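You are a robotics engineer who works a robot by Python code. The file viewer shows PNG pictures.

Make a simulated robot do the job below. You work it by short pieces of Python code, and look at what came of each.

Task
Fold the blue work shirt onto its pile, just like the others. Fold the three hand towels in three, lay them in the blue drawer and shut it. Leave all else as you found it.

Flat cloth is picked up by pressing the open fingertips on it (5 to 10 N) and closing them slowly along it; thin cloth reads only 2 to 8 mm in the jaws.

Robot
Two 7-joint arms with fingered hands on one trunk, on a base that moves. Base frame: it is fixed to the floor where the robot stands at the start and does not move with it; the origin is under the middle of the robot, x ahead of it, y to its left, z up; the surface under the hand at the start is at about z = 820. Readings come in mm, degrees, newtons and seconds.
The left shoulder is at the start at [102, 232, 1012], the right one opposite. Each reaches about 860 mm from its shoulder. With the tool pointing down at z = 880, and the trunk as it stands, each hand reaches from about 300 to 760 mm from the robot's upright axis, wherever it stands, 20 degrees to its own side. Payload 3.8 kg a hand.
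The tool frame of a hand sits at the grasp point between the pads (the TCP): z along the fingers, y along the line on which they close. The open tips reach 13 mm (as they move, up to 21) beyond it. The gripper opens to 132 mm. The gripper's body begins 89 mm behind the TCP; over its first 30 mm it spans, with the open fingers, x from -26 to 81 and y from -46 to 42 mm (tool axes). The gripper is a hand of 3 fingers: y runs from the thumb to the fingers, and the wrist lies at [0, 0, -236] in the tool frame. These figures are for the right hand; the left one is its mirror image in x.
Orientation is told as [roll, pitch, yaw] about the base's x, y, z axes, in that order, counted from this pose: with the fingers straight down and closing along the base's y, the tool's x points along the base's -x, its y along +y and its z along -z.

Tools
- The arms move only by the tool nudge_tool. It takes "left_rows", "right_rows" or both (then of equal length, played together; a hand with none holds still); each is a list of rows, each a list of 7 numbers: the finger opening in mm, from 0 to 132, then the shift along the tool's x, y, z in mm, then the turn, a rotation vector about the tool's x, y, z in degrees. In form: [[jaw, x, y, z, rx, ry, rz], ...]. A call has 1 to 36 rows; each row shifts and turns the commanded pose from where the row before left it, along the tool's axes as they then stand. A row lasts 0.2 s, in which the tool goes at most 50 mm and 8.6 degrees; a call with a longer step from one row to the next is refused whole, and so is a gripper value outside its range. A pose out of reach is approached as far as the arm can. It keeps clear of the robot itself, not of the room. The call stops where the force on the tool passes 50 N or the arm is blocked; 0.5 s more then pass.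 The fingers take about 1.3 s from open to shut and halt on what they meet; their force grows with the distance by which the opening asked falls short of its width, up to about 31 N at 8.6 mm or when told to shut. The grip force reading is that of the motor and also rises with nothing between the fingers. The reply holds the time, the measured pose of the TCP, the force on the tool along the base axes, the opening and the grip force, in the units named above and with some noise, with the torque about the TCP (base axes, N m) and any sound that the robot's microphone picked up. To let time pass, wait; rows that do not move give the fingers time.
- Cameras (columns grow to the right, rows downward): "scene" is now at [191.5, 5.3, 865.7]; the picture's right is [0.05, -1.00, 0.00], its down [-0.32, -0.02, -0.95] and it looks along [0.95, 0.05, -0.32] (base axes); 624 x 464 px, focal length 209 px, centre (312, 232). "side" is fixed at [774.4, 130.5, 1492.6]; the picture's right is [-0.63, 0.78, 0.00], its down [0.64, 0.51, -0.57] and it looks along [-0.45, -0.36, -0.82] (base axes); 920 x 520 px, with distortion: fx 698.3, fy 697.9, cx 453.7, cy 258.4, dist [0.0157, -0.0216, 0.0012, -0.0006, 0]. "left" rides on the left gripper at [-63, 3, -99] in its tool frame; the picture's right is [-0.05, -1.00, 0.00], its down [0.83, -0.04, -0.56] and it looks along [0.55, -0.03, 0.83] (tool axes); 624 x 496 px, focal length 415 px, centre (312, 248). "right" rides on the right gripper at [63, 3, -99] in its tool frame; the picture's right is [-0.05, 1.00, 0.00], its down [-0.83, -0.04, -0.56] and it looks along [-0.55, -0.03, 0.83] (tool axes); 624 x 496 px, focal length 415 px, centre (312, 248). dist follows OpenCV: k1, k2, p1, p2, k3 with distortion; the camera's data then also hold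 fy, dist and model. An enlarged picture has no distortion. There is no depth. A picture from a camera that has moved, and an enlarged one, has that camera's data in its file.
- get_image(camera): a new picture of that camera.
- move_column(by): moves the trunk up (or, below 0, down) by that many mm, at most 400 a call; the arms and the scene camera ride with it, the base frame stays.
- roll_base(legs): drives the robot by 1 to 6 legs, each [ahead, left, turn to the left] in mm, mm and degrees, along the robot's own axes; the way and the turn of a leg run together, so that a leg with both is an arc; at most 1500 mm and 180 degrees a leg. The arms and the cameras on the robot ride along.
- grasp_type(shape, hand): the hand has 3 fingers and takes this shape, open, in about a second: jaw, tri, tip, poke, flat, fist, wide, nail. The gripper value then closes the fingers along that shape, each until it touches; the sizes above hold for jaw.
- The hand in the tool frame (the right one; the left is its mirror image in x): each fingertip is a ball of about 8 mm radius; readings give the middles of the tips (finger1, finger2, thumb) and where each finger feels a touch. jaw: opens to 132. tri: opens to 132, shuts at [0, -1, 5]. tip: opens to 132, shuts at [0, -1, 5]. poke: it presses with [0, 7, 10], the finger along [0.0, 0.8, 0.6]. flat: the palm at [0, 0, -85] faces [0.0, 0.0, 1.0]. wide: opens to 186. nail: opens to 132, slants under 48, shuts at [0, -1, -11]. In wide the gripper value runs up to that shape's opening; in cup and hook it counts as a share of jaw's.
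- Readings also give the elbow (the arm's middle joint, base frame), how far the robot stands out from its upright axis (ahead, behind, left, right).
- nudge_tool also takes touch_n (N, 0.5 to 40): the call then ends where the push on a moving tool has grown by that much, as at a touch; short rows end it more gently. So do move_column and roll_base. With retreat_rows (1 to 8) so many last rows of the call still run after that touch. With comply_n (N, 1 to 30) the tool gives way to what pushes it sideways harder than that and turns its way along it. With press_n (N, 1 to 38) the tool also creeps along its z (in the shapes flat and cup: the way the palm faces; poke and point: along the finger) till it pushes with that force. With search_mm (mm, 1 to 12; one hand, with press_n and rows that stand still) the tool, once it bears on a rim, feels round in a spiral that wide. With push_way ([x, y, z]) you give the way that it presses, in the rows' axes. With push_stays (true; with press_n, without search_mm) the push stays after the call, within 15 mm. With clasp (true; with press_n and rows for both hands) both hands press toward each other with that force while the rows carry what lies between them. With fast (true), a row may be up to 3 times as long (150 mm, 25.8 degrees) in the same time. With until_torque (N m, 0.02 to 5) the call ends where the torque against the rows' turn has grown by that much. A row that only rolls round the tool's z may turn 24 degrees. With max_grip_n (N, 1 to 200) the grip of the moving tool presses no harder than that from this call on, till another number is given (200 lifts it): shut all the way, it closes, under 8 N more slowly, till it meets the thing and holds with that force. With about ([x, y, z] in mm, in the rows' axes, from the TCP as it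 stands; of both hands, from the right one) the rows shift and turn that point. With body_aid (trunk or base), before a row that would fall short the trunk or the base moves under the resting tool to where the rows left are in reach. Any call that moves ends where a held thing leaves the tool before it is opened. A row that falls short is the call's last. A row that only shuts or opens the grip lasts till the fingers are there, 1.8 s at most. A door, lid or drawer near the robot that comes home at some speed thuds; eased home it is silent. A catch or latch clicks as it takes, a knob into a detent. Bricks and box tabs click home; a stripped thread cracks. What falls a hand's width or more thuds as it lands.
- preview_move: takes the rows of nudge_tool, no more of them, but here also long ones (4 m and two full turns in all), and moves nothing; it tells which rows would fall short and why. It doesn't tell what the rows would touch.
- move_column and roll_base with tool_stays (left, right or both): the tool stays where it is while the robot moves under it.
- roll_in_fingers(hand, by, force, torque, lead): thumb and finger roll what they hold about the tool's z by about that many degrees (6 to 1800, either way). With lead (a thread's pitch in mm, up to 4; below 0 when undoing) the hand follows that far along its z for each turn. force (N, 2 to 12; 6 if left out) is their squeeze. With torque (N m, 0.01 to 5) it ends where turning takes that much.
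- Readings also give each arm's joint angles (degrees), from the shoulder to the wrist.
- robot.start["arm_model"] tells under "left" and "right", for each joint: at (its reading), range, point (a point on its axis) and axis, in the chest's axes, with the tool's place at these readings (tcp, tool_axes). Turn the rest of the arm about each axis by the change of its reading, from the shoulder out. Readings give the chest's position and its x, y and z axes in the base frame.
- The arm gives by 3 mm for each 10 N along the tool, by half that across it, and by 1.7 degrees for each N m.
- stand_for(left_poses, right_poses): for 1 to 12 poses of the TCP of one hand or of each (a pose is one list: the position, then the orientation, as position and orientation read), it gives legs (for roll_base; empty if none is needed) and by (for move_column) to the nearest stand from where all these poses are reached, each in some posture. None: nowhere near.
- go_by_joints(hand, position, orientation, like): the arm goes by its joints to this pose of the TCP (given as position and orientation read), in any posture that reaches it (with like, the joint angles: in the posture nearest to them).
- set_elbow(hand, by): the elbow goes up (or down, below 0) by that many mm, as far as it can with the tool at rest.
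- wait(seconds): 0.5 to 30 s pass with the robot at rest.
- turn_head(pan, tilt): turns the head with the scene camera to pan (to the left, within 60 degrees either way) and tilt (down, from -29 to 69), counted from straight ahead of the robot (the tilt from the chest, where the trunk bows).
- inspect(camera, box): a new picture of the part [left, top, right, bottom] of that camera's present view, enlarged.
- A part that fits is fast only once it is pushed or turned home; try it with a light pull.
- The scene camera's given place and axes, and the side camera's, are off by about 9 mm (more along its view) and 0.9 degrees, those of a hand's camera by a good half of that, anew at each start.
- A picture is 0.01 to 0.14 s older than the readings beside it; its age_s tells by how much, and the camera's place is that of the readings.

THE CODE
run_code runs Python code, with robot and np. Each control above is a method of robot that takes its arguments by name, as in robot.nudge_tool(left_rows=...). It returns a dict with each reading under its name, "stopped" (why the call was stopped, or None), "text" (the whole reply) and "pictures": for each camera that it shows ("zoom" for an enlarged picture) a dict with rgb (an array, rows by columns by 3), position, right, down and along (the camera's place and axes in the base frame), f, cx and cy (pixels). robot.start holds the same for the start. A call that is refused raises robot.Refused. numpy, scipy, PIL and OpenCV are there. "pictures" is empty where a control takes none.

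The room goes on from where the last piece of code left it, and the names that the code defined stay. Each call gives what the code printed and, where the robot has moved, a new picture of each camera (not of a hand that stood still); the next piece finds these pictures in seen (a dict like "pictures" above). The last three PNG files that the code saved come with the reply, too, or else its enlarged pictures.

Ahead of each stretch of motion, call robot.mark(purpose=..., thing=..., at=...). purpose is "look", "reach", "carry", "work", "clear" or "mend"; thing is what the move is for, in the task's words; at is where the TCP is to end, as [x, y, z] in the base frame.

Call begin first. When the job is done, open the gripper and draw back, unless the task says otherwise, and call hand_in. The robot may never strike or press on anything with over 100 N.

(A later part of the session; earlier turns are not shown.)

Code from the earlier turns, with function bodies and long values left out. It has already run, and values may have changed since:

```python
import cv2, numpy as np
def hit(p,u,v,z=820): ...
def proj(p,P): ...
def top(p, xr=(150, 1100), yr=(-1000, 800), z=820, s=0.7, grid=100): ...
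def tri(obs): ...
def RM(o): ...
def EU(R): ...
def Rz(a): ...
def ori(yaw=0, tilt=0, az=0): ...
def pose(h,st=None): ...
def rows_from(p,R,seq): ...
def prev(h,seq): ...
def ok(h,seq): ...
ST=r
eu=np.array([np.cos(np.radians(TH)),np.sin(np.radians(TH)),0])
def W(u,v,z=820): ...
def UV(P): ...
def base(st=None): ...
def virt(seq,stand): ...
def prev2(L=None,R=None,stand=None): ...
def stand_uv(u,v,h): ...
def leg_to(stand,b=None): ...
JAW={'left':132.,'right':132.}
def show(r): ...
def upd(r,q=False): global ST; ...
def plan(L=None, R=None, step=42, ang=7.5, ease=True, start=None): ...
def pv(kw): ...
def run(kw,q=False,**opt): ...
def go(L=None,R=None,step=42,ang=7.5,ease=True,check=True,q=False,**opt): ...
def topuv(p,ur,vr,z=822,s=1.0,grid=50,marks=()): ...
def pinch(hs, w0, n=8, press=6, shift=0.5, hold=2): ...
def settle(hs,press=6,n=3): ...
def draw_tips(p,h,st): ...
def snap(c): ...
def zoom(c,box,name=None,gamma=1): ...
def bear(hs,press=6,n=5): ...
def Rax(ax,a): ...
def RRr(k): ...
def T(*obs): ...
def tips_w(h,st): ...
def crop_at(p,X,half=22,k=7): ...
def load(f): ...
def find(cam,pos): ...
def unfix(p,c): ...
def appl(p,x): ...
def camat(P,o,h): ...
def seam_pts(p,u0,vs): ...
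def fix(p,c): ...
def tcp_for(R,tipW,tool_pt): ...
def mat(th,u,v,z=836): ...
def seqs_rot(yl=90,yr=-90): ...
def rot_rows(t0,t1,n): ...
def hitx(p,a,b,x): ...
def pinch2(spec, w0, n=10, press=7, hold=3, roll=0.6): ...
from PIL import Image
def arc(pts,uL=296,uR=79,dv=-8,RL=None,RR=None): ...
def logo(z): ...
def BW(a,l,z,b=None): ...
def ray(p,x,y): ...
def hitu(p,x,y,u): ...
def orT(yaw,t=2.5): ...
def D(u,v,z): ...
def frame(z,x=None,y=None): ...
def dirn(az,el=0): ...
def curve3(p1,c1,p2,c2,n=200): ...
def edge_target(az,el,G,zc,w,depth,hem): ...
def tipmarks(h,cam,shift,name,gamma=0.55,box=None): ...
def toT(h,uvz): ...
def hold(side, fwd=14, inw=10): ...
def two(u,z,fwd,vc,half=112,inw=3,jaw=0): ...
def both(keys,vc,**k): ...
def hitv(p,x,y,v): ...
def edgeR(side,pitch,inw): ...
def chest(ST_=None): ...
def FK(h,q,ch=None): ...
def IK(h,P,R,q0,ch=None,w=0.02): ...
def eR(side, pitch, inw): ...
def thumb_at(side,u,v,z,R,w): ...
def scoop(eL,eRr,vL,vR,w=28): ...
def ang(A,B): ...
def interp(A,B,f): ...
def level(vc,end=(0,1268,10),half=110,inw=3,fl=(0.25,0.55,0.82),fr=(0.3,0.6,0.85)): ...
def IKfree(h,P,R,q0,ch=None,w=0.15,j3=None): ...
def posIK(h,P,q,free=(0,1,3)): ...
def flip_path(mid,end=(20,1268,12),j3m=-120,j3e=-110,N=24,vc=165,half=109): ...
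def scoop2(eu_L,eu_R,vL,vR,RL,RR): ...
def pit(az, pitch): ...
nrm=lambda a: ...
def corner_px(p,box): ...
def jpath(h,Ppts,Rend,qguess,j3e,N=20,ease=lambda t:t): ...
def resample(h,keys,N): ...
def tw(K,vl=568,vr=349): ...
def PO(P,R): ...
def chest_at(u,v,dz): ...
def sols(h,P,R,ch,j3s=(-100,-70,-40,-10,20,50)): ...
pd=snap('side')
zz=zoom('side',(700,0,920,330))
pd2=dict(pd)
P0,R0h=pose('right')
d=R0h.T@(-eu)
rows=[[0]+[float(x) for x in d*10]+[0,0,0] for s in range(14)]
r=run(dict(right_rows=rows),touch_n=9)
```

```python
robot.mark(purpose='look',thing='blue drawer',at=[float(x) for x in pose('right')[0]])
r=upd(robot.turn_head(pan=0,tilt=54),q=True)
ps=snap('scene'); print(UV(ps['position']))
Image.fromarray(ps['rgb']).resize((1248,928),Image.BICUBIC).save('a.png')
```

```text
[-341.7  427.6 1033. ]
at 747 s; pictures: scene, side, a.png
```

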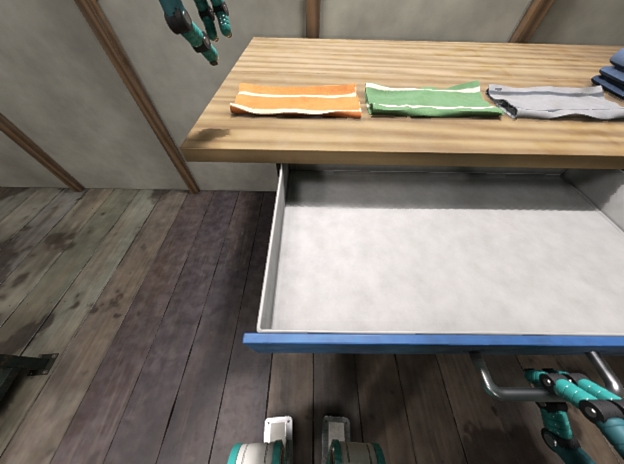

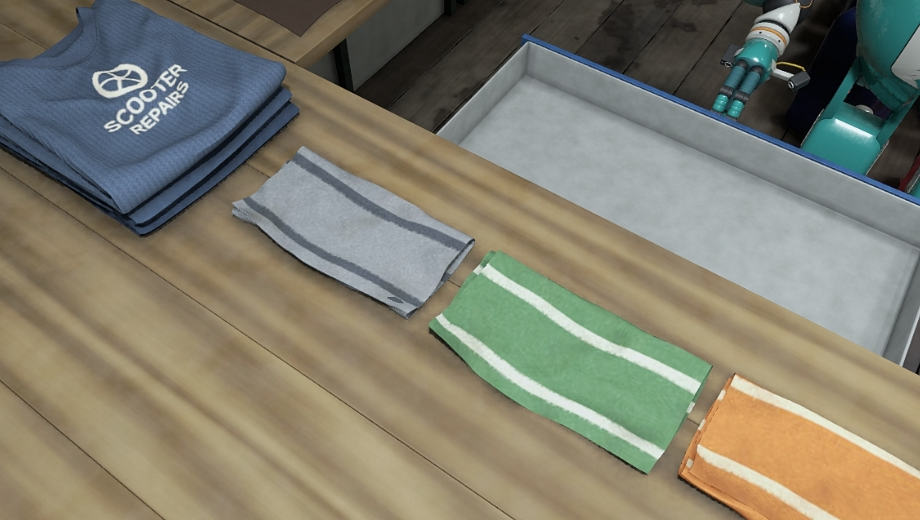

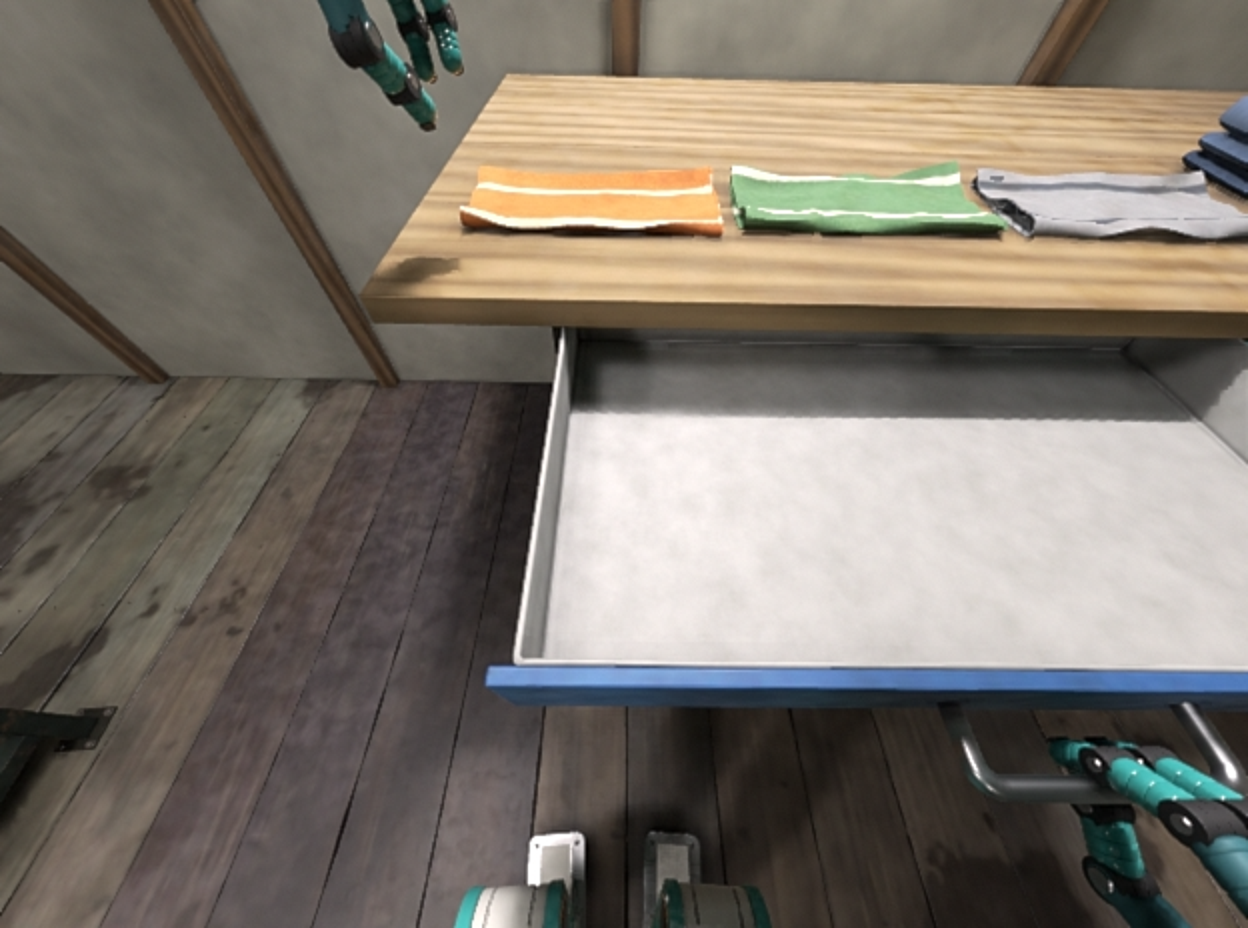

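```python
print('back wall',UV(hit(ps,425,171.5,724)),'table edge',UV(hit(ps,400,151,820)),'front top',UV(hit(ps,400,345,790)),UV(hit(ps,400,333,785)))
P0,R0h=pose('right')
R=[(P0-R0h[:,2]*3,R0h,30),(P0-R0h[:,2]*32,R0h,34),(W(-372,168,815),eR(-1,24,0),28),(W(-335,185,865),eR(-1,28,2),24),(W(-220,235,905),eR(-1,42,5),28),(W(-60,310,945),hold(-1,24,7),36),(W(70,350,955),hold(-1,16,8),38)]
kw=plan(R=R); print(len(kw['right_rows']),pv(kw))
```

```text
back wall [ 43.3 170.5 724. ] table edge [-21.  275.3 820. ] front top [-312.1  339.8  790. ] [-300.   335.1  785. ]
16 right hand would fall short: row 5, 6, 7, 8, 9, 10, 11, 12, 13, 14, 15, 16 (row 5: joint 4 at its end (1 is at the shoulder); short by 32.0 mm and 2.0 degrees; another posture of the arm reaches the last pose; with body_aid the robot looks for a place from which the rows are in reach)
at 747 s; pictures: scene, side
```

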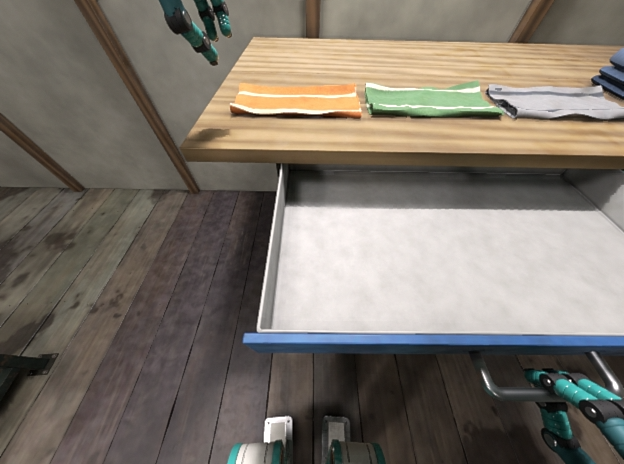

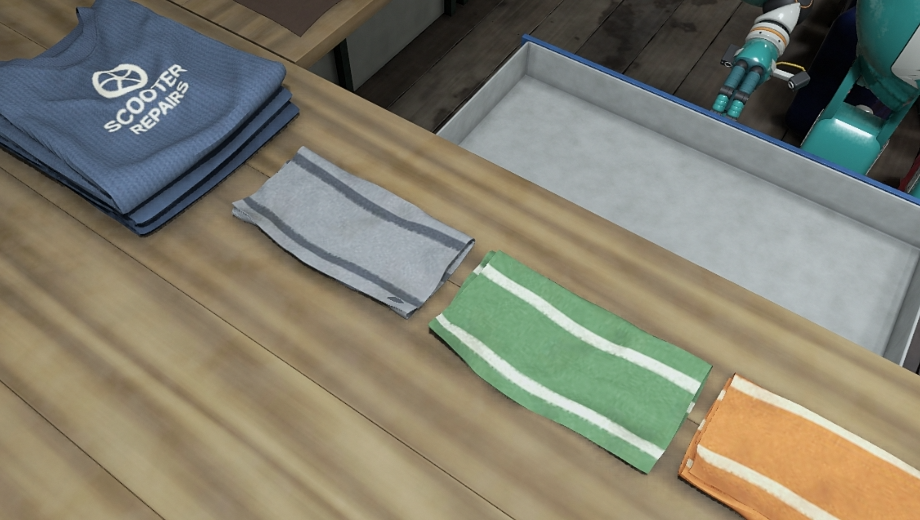

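```python
R=[(P0-R0h[:,2]*3,R0h,30),(P0-R0h[:,2]*32,R0h,34),(W(-372,160,812),eR(-1,14,6),26),(W(-340,165,860),eR(-1,10,14),22),(W(-225,215,895),eR(-1,26,16),26),(W(-60,305,940),eR(-1,56,12),36),(W(70,350,955),hold(-1,16,8),38)]
kw=plan(R=R); t=pv(kw); print(len(kw['right_rows']),t)
if t.startswith('every'):
    robot.mark(purpose='clear',thing='blue drawer',at=[float(x) for x in R[1][0]])
    r=run(dict(right_rows=[[16,0,0,0,0,0,0],[32,0,0,0,0,0,0]]),q=True,max_grip_n=14)
    robot.mark(purpose='reach',thing='orange hand towel',at=[float(x) for x in R[-1][0]])
    r=go(R=R[1:]); print(ST['right_joint angles'])
```

```text
16 right hand would fall short: row 7, 8, 9, 10, 11, 12, 13, 14, 15, 16 (row 7: joint 4 at its end (1 is at the shoulder); short by 31.0 mm and 4.0 degrees; another posture of the arm reaches the last pose; with body_aid the robot looks for a place from which the rows are in reach)
at 747 s; pictures: scene, side
```

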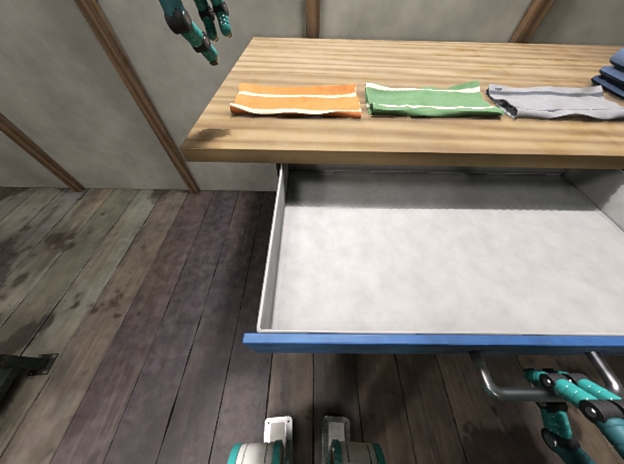

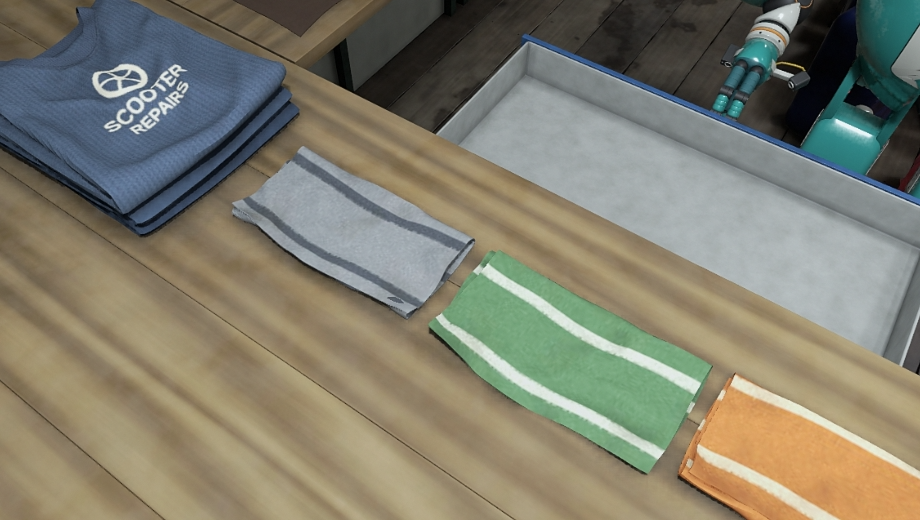

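```python
def track(h,keys,ch=None,j3=None):
    q=np.array(ST[h+'_joint angles'],float); ch=ch or chest()
    for P,Rr,j in keys:
        q,e=IKfree(h,P,Rr,q,ch=ch,j3=j3 if j3 is not None else q[2]); pts=FK(h,q,ch)[2]
        print(UV(P).round(),q,e,'sh-wr',round(np.linalg.norm(pts[1]-pts[5])))
track('right',R)
R2=[(P0-R0h[:,2]*32,R0h,34),(W(-372,150,812),eR(-1,12,10),26),(W(-335,140,848),eR(-1,6,20),22),(W(-220,170,858),eR(-1,14,22),24),(W(-90,260,890),eR(-1,44,16),32),(W(70,350,955),hold(-1,16,8),38)]
track('right',R2); kw=plan(R=R2); print(len(kw['right_rows']),pv(kw))
```

```text
[-337.  164.  744.] [  20.   60. -110.  122.  -68.  -94.  123.] 0.0 sh-wr 353
[-364.  164.  755.] [  16.   61. -110.  124.  -73.  -96.  121.] 0.0 sh-wr 344
[-372.  160.  812.] [  12.   68. -110.  129.  -87.  -94.  122.] 0.0 sh-wr 321
[-340.  165.  860.] [  18.   78. -110.  135.  -92.  -86.  125.] 0.0 sh-wr 293
[-225.  215.  895.] [  60.   77. -123.  144.  -53.  -74.  127.] 26.2 sh-wr 249
[-60. 305. 940.] [ 115.   59. -123.  125.   43.  -40.  113.] 0.0 sh-wr 339
[ 70. 350. 955.] [ 116.   35. -123.   72.  124.  -43.   43.] 0.0 sh-wr 537
[-364.  164.  755.] [  16.   61. -110.  124.  -73.  -96.  121.] 0.0 sh-wr 344
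[-372.  150.  812.] [  13.   71. -110.  126.  -92.  -91.  127.] 0.0 sh-wr 335
[-335.  140.  848.] [  19.   81. -110.  125. -100.  -84.  137.] 0.0 sh-wr 340
[-220.  170.  858.] [  41.   83. -110.  132.  -77.  -67.  137.] 0.0 sh-wr 307
[-90. 260. 890.] [  86.   71. -110.  133.    6.  -50.  116.] 0.0 sh-wr 302
[ 70. 350. 955.] [ 109.   39. -110.   72.  111.  -50.   48.] 0.0 sh-wr 537
17 every row is in reach
at 747 s; pictures: scene, side
```

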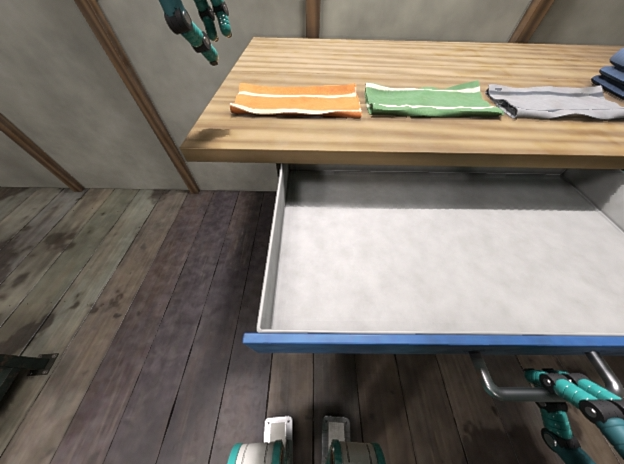

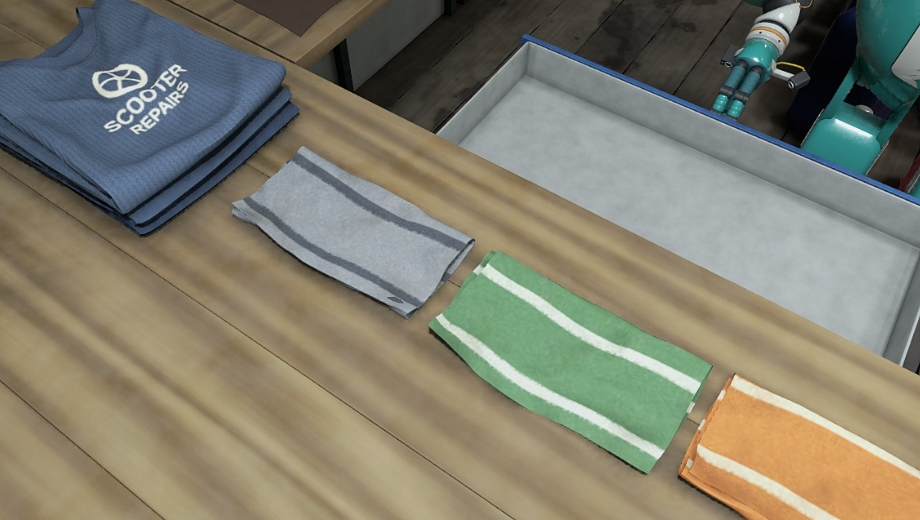

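```python
R2=[(P0-R0h[:,2]*32,R0h,34),(W(-374,150,815),eR(-1,12,10),24),(W(-338,138,858),eR(-1,7,20),18),(W(-220,165,868),eR(-1,14,24),20),(W(-90,255,895),eR(-1,44,18),32),(W(85,352,950),hold(-1,14,7),38)]
t=pv(plan(R=R2)); print(t)
if t.startswith('every'):
    robot.mark(purpose='clear',thing='blue drawer',at=[float(x) for x in R2[0][0]])
    r=run(dict(right_rows=[[32,0,0,0,0,0,0]]),q=True,max_grip_n=14)
    robot.mark(purpose='reach',thing='orange hand towel',at=[float(x) for x in W(85,352,885)])
    r=go(R=R2,q=True); print(ST['right_joint angles'])
    r=upd(robot.move_column(by=-65)); print(ST['left_joint angles'],ST['right_joint angles'],UV(ST['chest position']),ST['chest axes'])
```

```text
every row is in reach
[105.7, 35.1, -106.0, 63.1, 111.7, -55.9, 43.6]
left uv [ 56.1 569.1 883.8] xyz [281.3, 400.7, 883.8] o [16.0, -13.0, -90.1] F [-1.1, -0.2, -0.7] open 38.8 g 0.1
right uv [ 84.1 349.  882.6] xyz [325.7, 183.3, 882.6] o [13.5, 6.8, -84.3] F [0.4, 0.7, -0.5] open 36.2 g 0.0
t 755.8 base [-302.1, 220.8, 4.3] stopped None []
[85.6, 56.7, -54.4, 94.2, -102.8, 76.6, -128.3] [94.7, 43.2, -60.2, 80.0, 73.8, -82.6, 54.7] [-513.1  433.3 1120.3] [[0.9293, 0.068, -0.3631], [-0.0731, 0.9973, -0.0001], [0.3621, 0.0266, 0.9318]]
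at 756 s; pictures: scene, right, left, side
```

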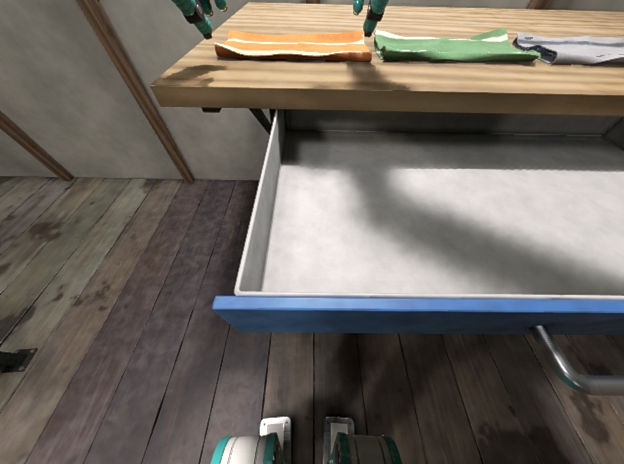

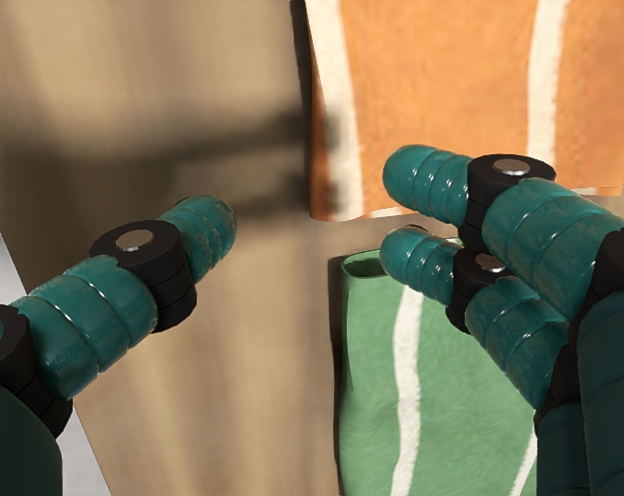

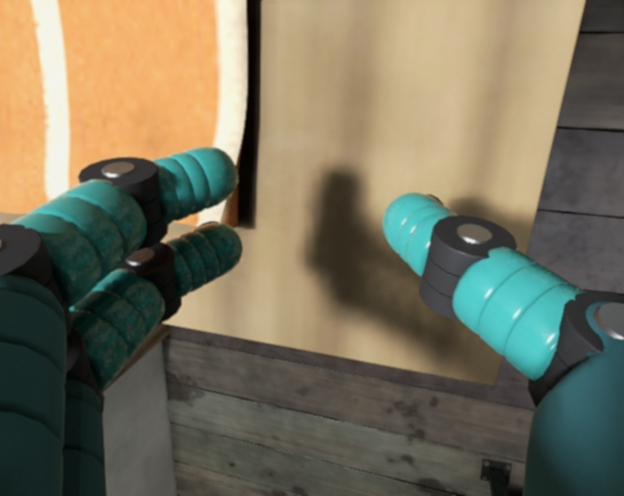

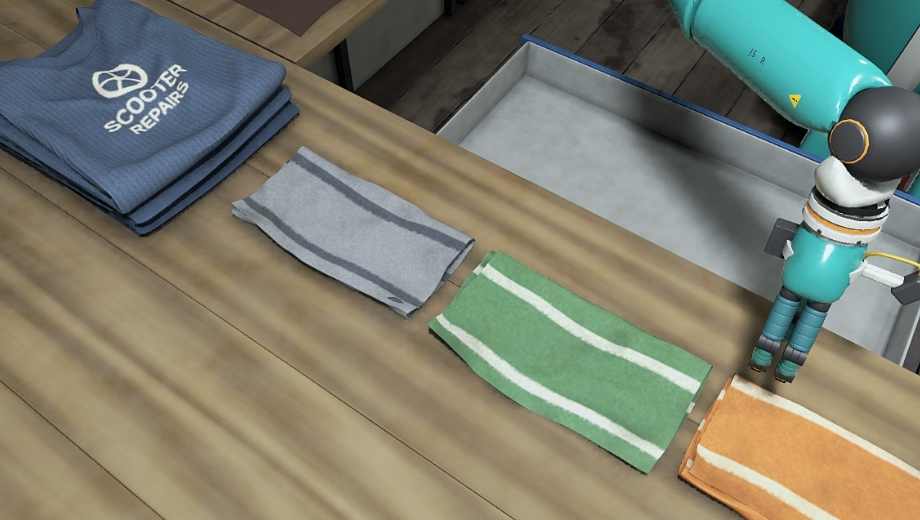

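```python
robot.mark(purpose='look',thing='orange hand towel',at=[float(x) for x in pose('right')[0]])
r=upd(robot.turn_head(pan=0,tilt=30),q=True)
pl=snap('left'); pr=snap('right'); ps=snap('scene'); pd=snap('side')
for zz in (826,832):
    print(zz,'R',[UV(hit(pr,x,y,zz)).round() for x,y in ((310,216),(311,150),(311,80),(304,5))])
    print(zz,'L',[UV(hit(pl,x,y,zz)).round() for x,y in ((237,226),(243,150),(247,80),(247,5))])
print('table edge R',UV(hit(pr,40,340,820)),'L',UV(hit(pl,560,120,820)))
zs=zoom('scene',(200,130,420,230),'a.png'); zr=zoom('right',(280,120,480,300),'b.png'); zd=zoom('side',(660,350,820,500),'c.png')
```

```text
826 R [array([ 97., 331., 826.]), array([ 99., 357., 826.]), array([100., 381., 826.]), array([ 99., 403., 826.])]
826 L [array([104., 590., 826.]), array([100., 557., 826.]), array([ 98., 530., 826.]), array([ 97., 505., 826.])]
832 R [array([ 95., 334., 832.]), array([ 97., 358., 832.]), array([ 99., 381., 832.]), array([ 98., 402., 832.])]
832 L [array([101., 588., 832.]), array([ 97., 556., 832.]), array([ 95., 531., 832.]), array([ 94., 506., 832.])]
table edge R [-15.6 291.4 820. ] L [-15.4 540.6 820. ]
at 757 s; pictures: scene, side, a.png, b.png, c.png
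```

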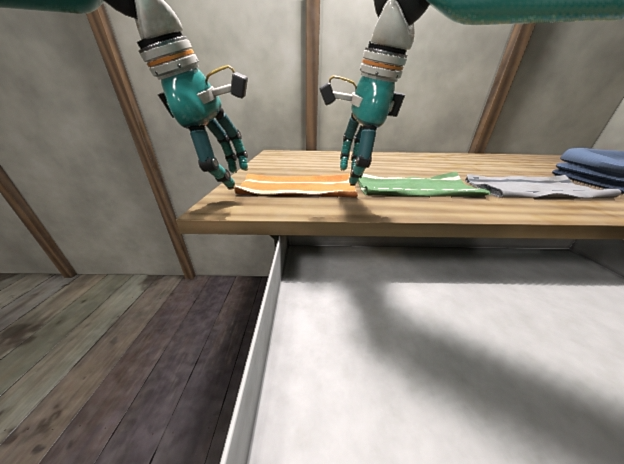

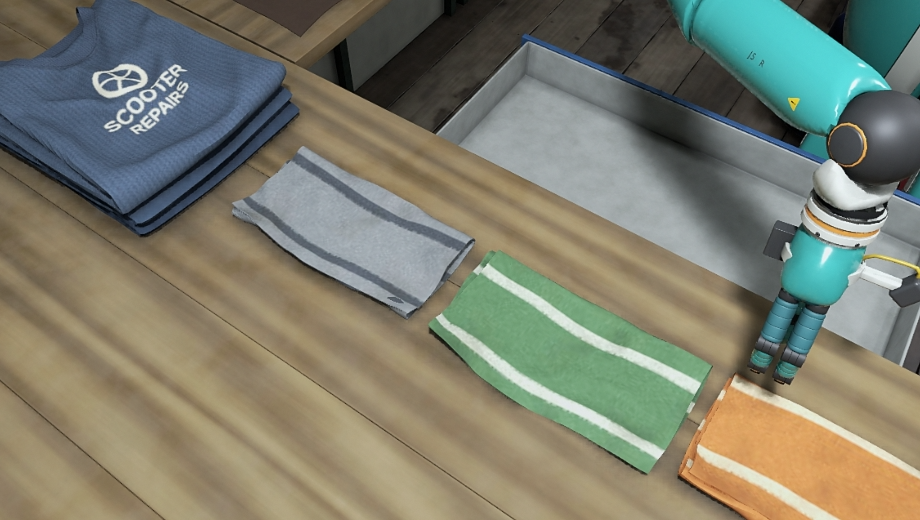

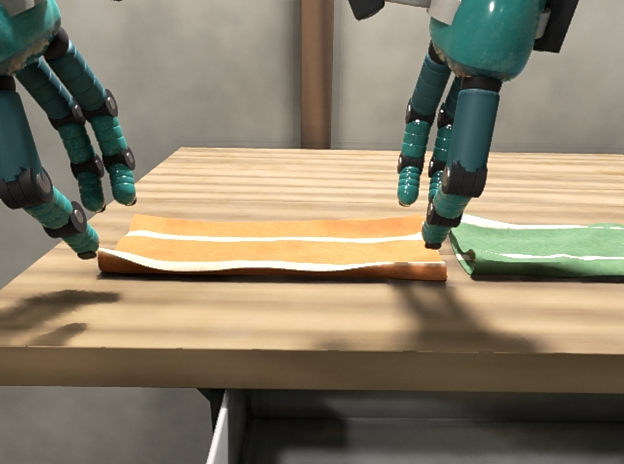

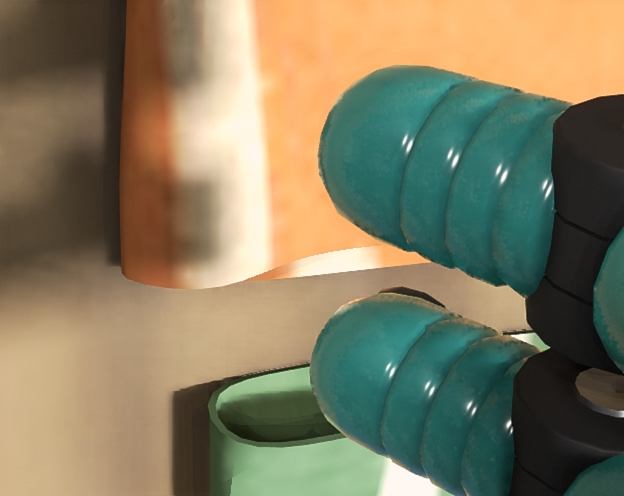

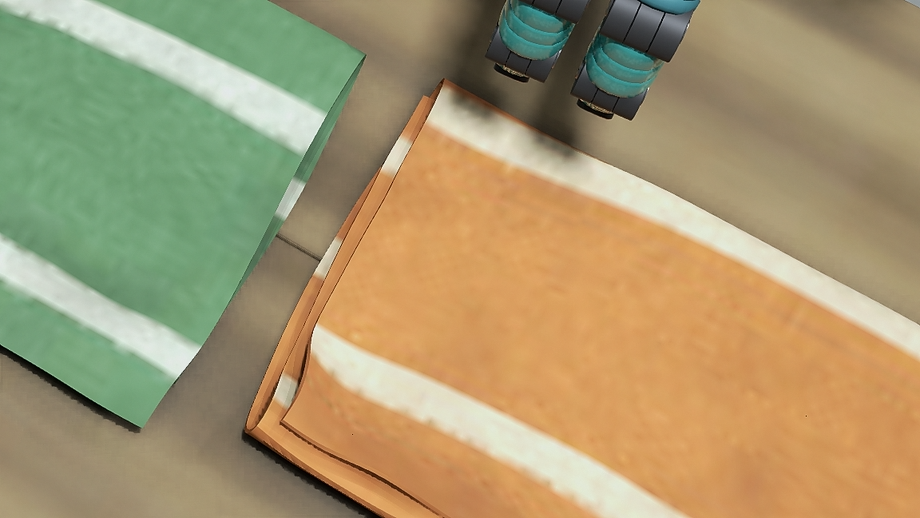

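```python
RPL=hold(1,10,3); RPR=hold(-1,10,3)
L=[(W(100,562,866),interp(pose('left')[1],RPL,0.75),35),(W(110,560,846),RPL,34)]
R=[(W(104,358,866),interp(pose('right')[1],RPR,0.75),35),(W(110,360,846),RPR,34)]
robot.mark(purpose='reach',thing='orange hand towel',at=[float(x) for x in W(110,360,838)])
r=go(L=L,R=R,step=24,q=True,max_grip_n=14)
r=bear(['left','right'],press=6,n=4)
for h in ('left','right'): print([UV(t) for t in tips_w(h,ST)],ST.get(h+'_touch'),ST[h+'_joint angles'])
zs=zoom('scene',(200,130,420,230),'a.png')
```

```text
left uv [111.3 560.  838.8] xyz [337.0, 395.8, 838.8] o [10.0, -2.8, -86.3] F [-1.0, 1.0, 2.8] open 35.7 g 0.0
right uv [111.2 360.3 838.3] xyz [351.9, 196.6, 838.3] o [9.9, 2.8, -85.3] F [0.3, -0.9, 3.5] open 33.7 g 0.1
t 760.1 base [-302.0, 220.8, 4.3] stopped None ["left joints allow a turn about the tool's z of: [30.0, -330.0]", "right joints allow a turn about the tool's z of: [130.0, -220.0]"]
left uv [111.4 561.2 839.7] xyz [337.0, 397.0, 839.7] o [9.9, -2.7, -86.4] F [-1.7, 0.8, 5.8] open 34.1 g 0.1
right uv [111.  360.3 838. ] xyz [351.7, 196.6, 838.0] o [9.8, 2.8, -85.3] F [-1.1, 0.0, 6.0] open 33.8 g 0.0
t 760.9 base [-302.0, 220.8, 4.3] stopped None ["left joints allow a turn about the tool's z of: [30.0, -330.0]", "right joints allow a turn about the tool's z of: [130.0, -220.0]"]
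[array([137.5, 549.3, 839.9]), array([137.1, 572.4, 839.3]), array([ 87.4, 560.3, 831.1])] [None, None, [4.9, -28.1, 14.1]] [93.5, 41.0, -62.3, 67.0, -106.0, 82.0, -135.5]
[array([136.5, 372.5, 838. ]), array([136.9, 348.9, 836.9]), array([ 85.7, 360.5, 829.8])] [None, None, [-4.5, -27.4, 14.9]] [96.4, 32.9, -63.2, 61.3, 72.5, -82.3, 47.3]
at 761 s; pictures: scene, right, left, side, a.png
```

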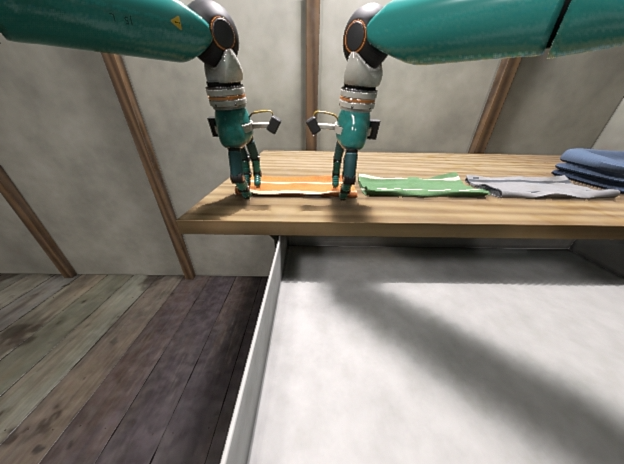

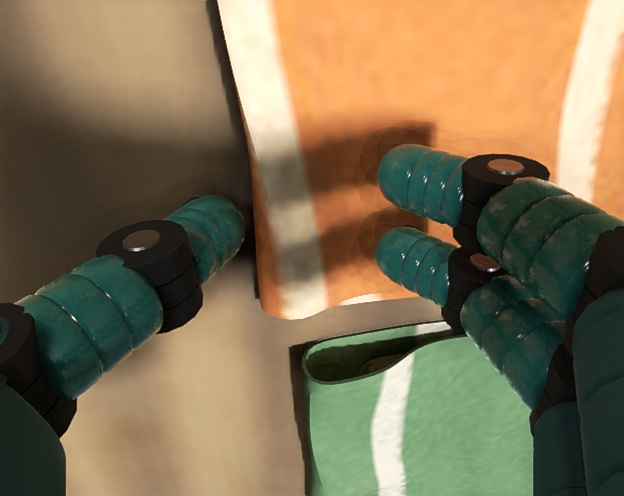

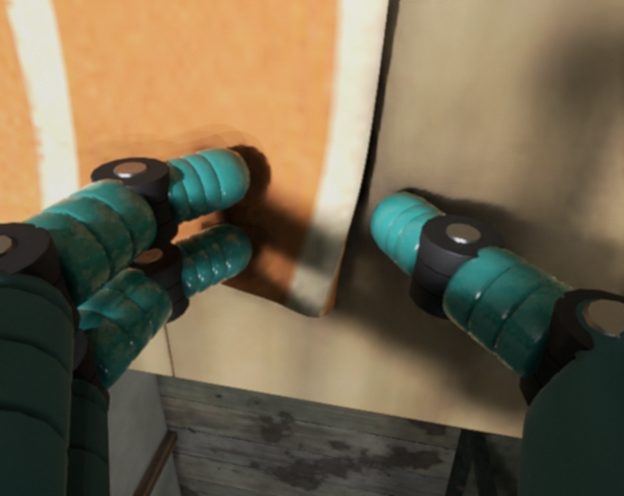

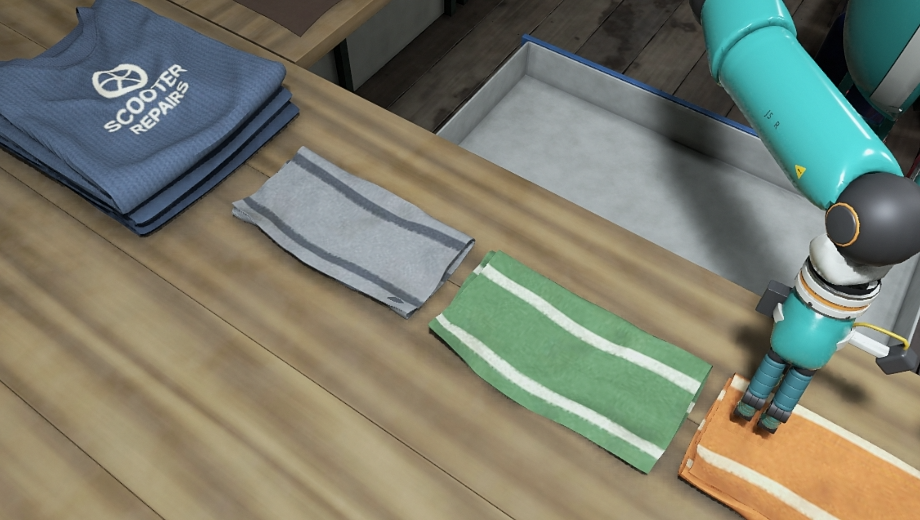

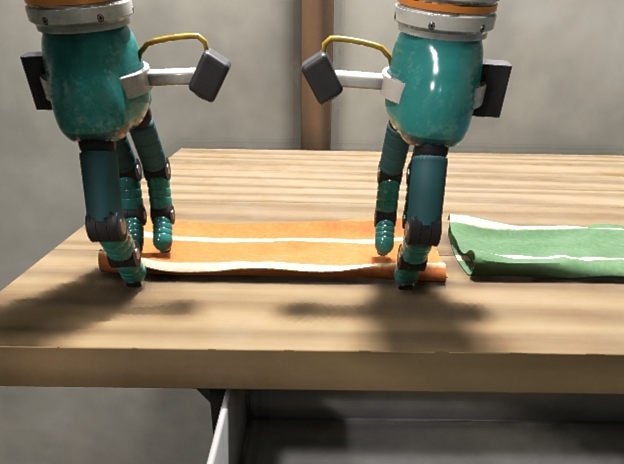

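```python
rows=[[34,0,0,0,1.4,0,0]]*3+[[34,0,0,0,0,0,0]]
r=upd(robot.nudge_tool(left_rows=rows,right_rows=rows,press_n=7,about=None) if False else robot.nudge_tool(left_rows=[[34,0,0,0.6,1.4,0,0]]*3+[[34,0,0,0,0,0,0]],right_rows=[[34,0,0,0.55,1.2,0,0]]*3+[[34,0,0,0,0,0,0]],press_n=7))
for h in ('left','right'): print([UV(t) for t in tips_w(h,ST)],r.get(h+'_touch'),r[h+'_ft_torque'])
```

```text
left uv [112.7 560.1 836.7] xyz [338.4, 396.0, 836.7] o [6.0, -2.6, -86.1] F [0.5, 0.2, 5.5] open 34.0 g 0.0
right uv [112.1 359.6 836.6] xyz [352.8, 196.0, 836.6] o [6.4, 2.7, -85.2] F [0.3, -1.7, 4.6] open 34.8 g 0.0
t 762.2 base [-302.0, 220.8, 4.3] stopped None ["left joints allow a turn about the tool's z of: [30.0, -320.0]", "right joints allow a turn about the tool's z of: [130.0, -210.0]"]
[array([138.8, 548.3, 835.1]), array([138.3, 571.4, 834.5]), array([ 88.2, 559.2, 829.7])] [None, None, [4.9, -27.7, 14.3]] [0.04, 0.15, -0.05]
[array([137.5, 371.9, 835.1]), array([137.9, 348.3, 834. ]), array([ 86.3, 359.7, 829.9])] [None, None, [-5.3, -29.3, 13.9]] [-0.02, 0.11, -0.01]
at 762 s; pictures: scene, right, left, side
```

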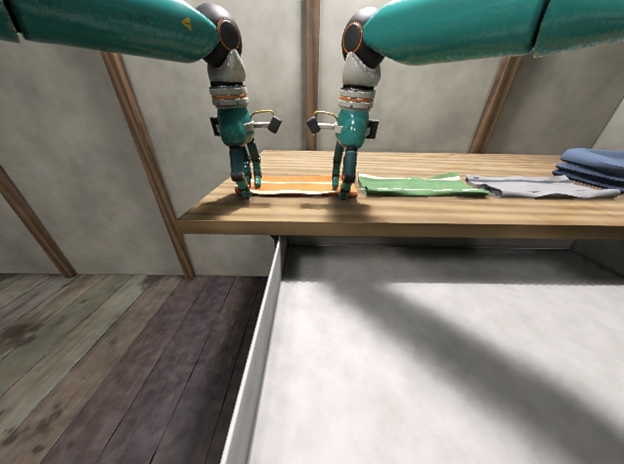

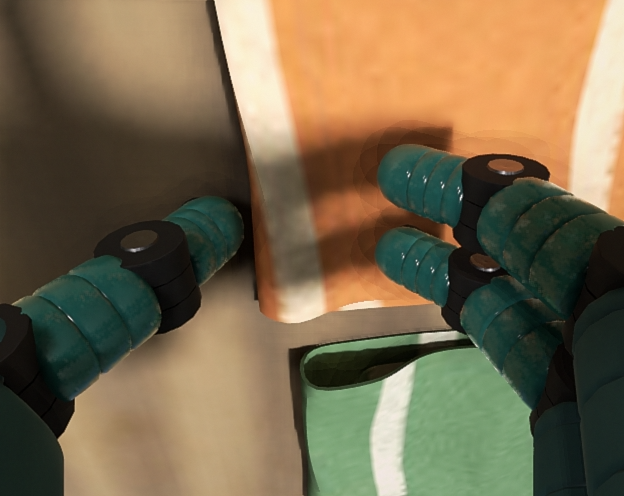

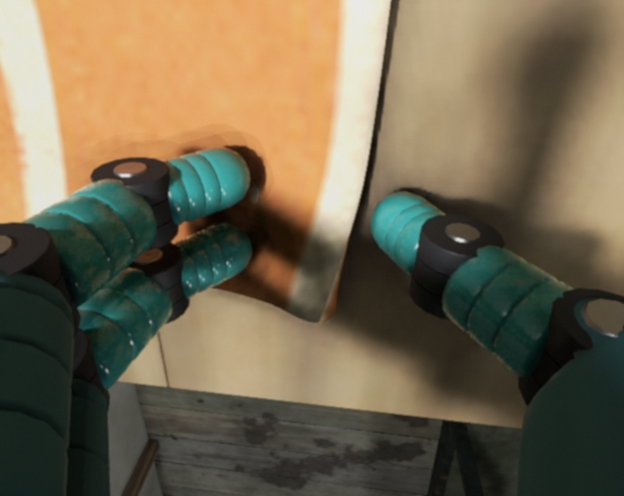

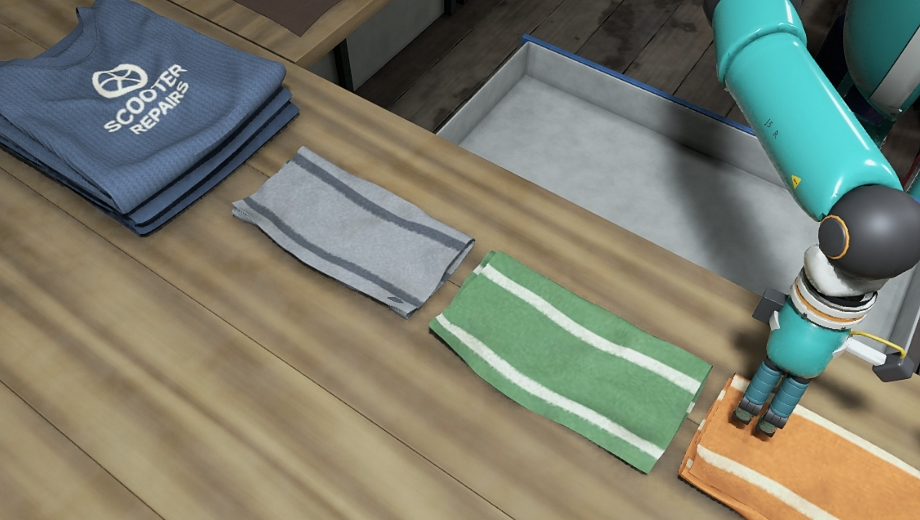

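```python
n=10; w0=34; s=12
rows=[[34,0,0,0.45,1.1,0,0]]*3+[[34,0,0,0,0,0,0]]
rows+=[[float(j),0,s/n,0,(-0.5 if k>=4 else 0),0,0] for k,j in enumerate(np.linspace(w0,0,n+1)[1:])]+[[0]*7]*3
r=upd(robot.nudge_tool(left_rows=rows,right_rows=rows,press_n=7)); JAW['left']=JAW['right']=0.
for h in ('left','right'): print([UV(t) for t in tips_w(h,ST)],r[h+'_fingertips'],r.get(h+'_touch'),r[h+'_ft_torque'])
zl=zoom('left',(170,110,450,340),'b.png'); zr=zoom('right',(170,110,450,340),'c.png'); zd=zoom('side',(660,350,820,500),'a.png')
```

```text
left uv [123.3 557.  833. ] xyz [349.2, 393.7, 833.0] o [5.6, -2.8, -86.3] F [-1.8, -0.6, 8.1] open 14.1 g 13.9
right uv [123.4 361.4 833.3] xyz [364.0, 198.6, 833.3] o [6.1, 2.6, -85.2] F [-1.9, 0.2, 5.6] open 10.6 g 13.7
t 765.9 base [-302.0, 220.8, 4.3] stopped None ["left joints allow a turn about the tool's z of: [30.0, -320.0]", "right joints allow a turn about the tool's z of: [130.0, -210.0]"]
[array([135. , 544.3, 830.3]), array([135.1, 569.4, 830.2]), array([114.5, 556.8, 831.3])] [[-12.5, 11.4, 4.4], [12.6, 11.4, 3.3], [-0.2, -8.9, 0.8]] None [0.05, -0.03, 0.02]
[array([130.8, 374.5, 831.9]), array([132.4, 349.4, 830.7]), array([115.8, 361.3, 831.5])] [[13.0, 7.2, 2.8], [-12.1, 8.6, 3.0], [-0.1, -7.8, 1.0]] None [-0.04, 0.0, -0.03]
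at 766 s; pictures: scene, right, left, side, b.png, c.png, a.png
```

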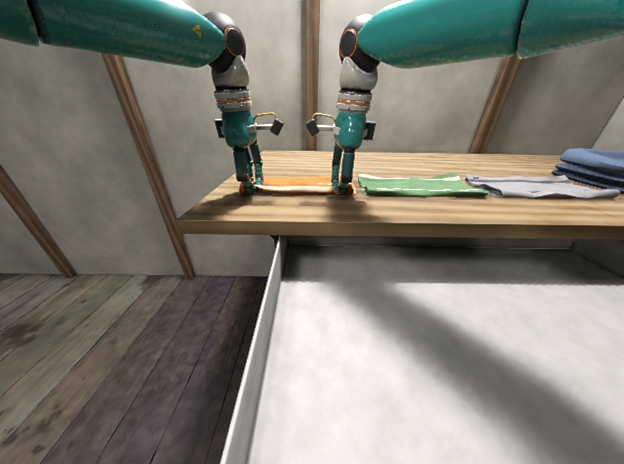

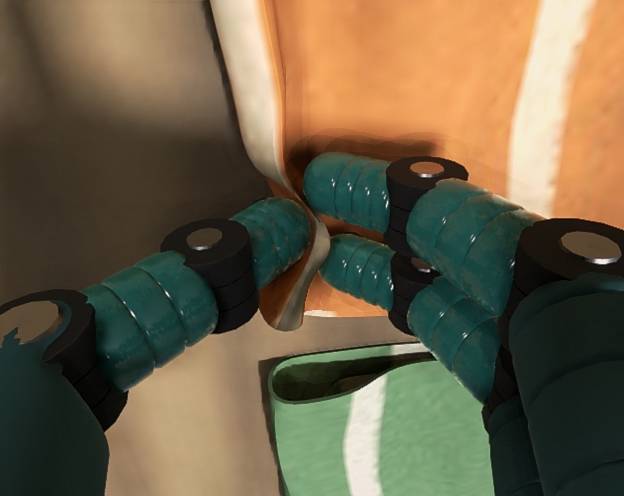

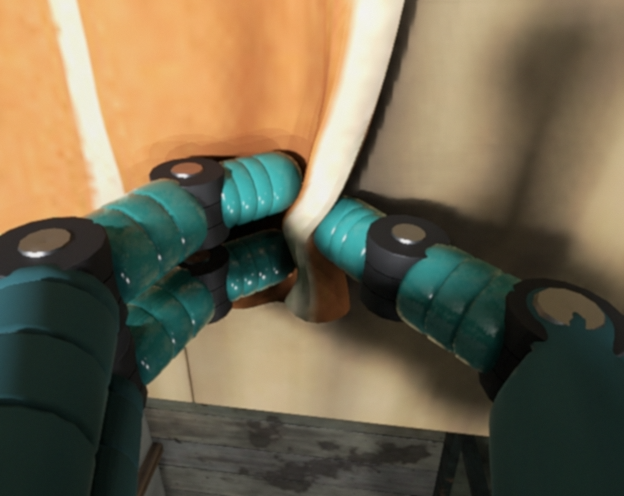

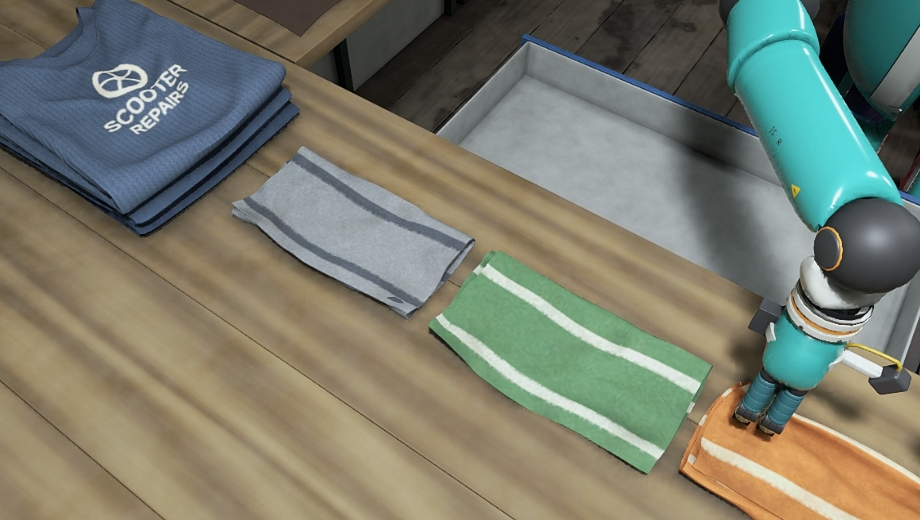

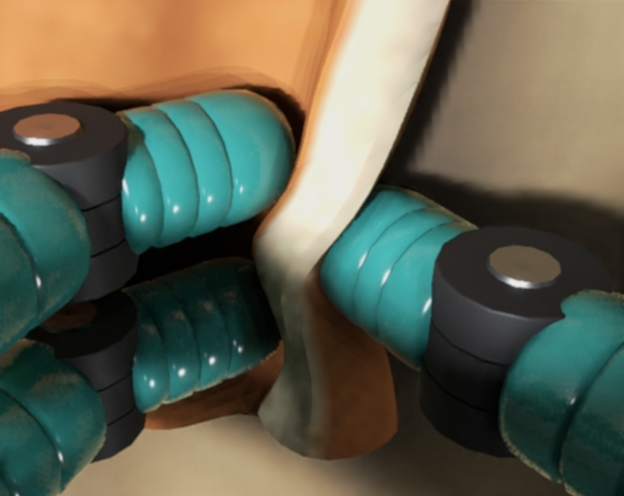

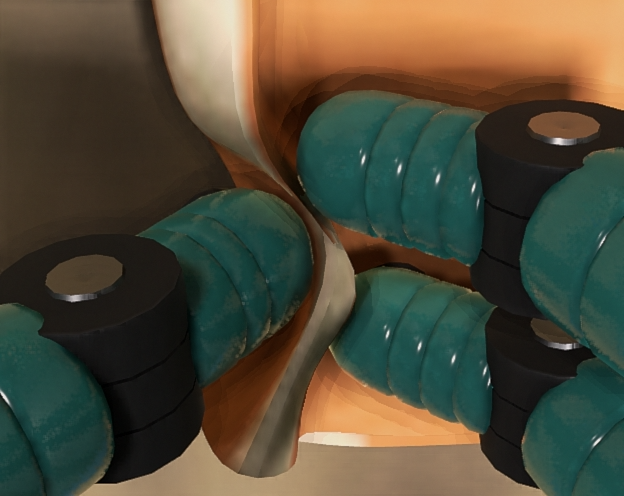

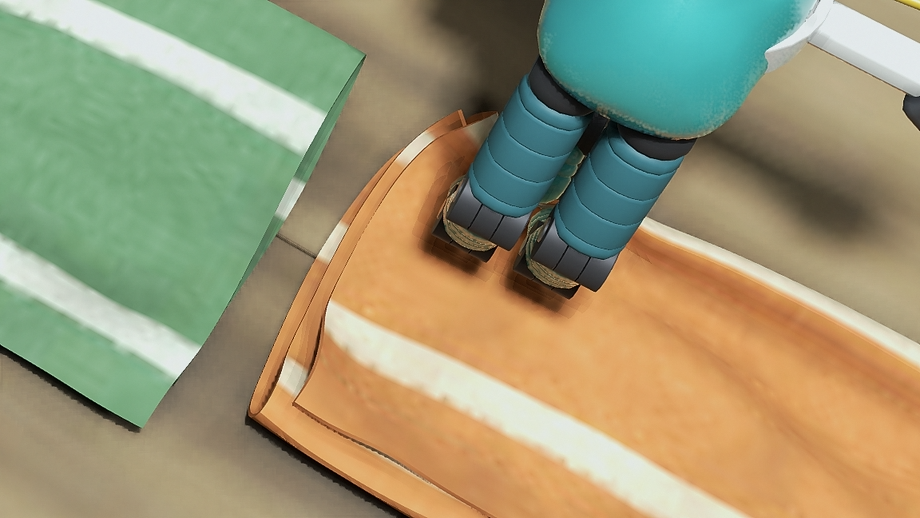

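```python
def pk(K,half=99.5,inw=3):
    return dict(L=[(W(u,vc+half,z),hold(1,f,inw),0) for u,vc,z,f in K],R=[(W(u,vc-half,z),hold(-1,f,inw),0) for u,vc,z,f in K])
K1=[(123,459,852,7),(122,458,900,10),(105,448,962,14),(35,395,992,16),(-38,338,962,18),(-50,326,885,18)]
K2=[(-62,326,850,19),(-88,326,820,19),(-120,326,787,17),(-150,326,761,14),(-168,326,747,11)]
print(pv(plan(**pk(K1+K2))))
robot.mark(purpose='carry',thing='orange hand towel',at=[float(x) for x in W(-50,326,885)])
r=go(**pk(K1),step=32)
print(r['left_fingertips'],r['right_fingertips'],ST['left_joint angles'],ST['right_joint angles'])
zd=zoom('side',(680,150,920,400),'a.png')
```

```text
every row is in reach
left uv [-48.3 426.4 880.4] xyz [187.9, 250.6, 880.4] o [18.1, -2.5, -86.6] F [0.0, -0.7, 0.4] open 6.3 g 14.1
right uv [-47.9 226.6 884.2] xyz [203.2, 51.4, 884.2] o [17.9, 2.9, -85.1] F [-0.2, 1.5, 0.1] open 3.6 g 14.3
t 769.8 base [-302.0, 220.8, 4.3] stopped None ["left joints allow a turn about the tool's z of: [80.0, -280.0]", "right joints allow a turn about the tool's z of: [120.0, -240.0]"]
[[-11.7, 9.4, 4.5], [12.0, 9.7, 4.6], [-0.6, -6.3, 1.7]] [[11.9, 6.9, 4.4], [-12.3, 9.1, 5.6], [0.0, -6.7, 2.2]] [97.5, 37.6, -66.9, 107.4, -114.6, 91.9, -91.9] [79.4, 71.9, -53.5, 123.0, 70.9, -83.4, 68.6]
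at 770 s; pictures: scene, right, left, side, a.png
```

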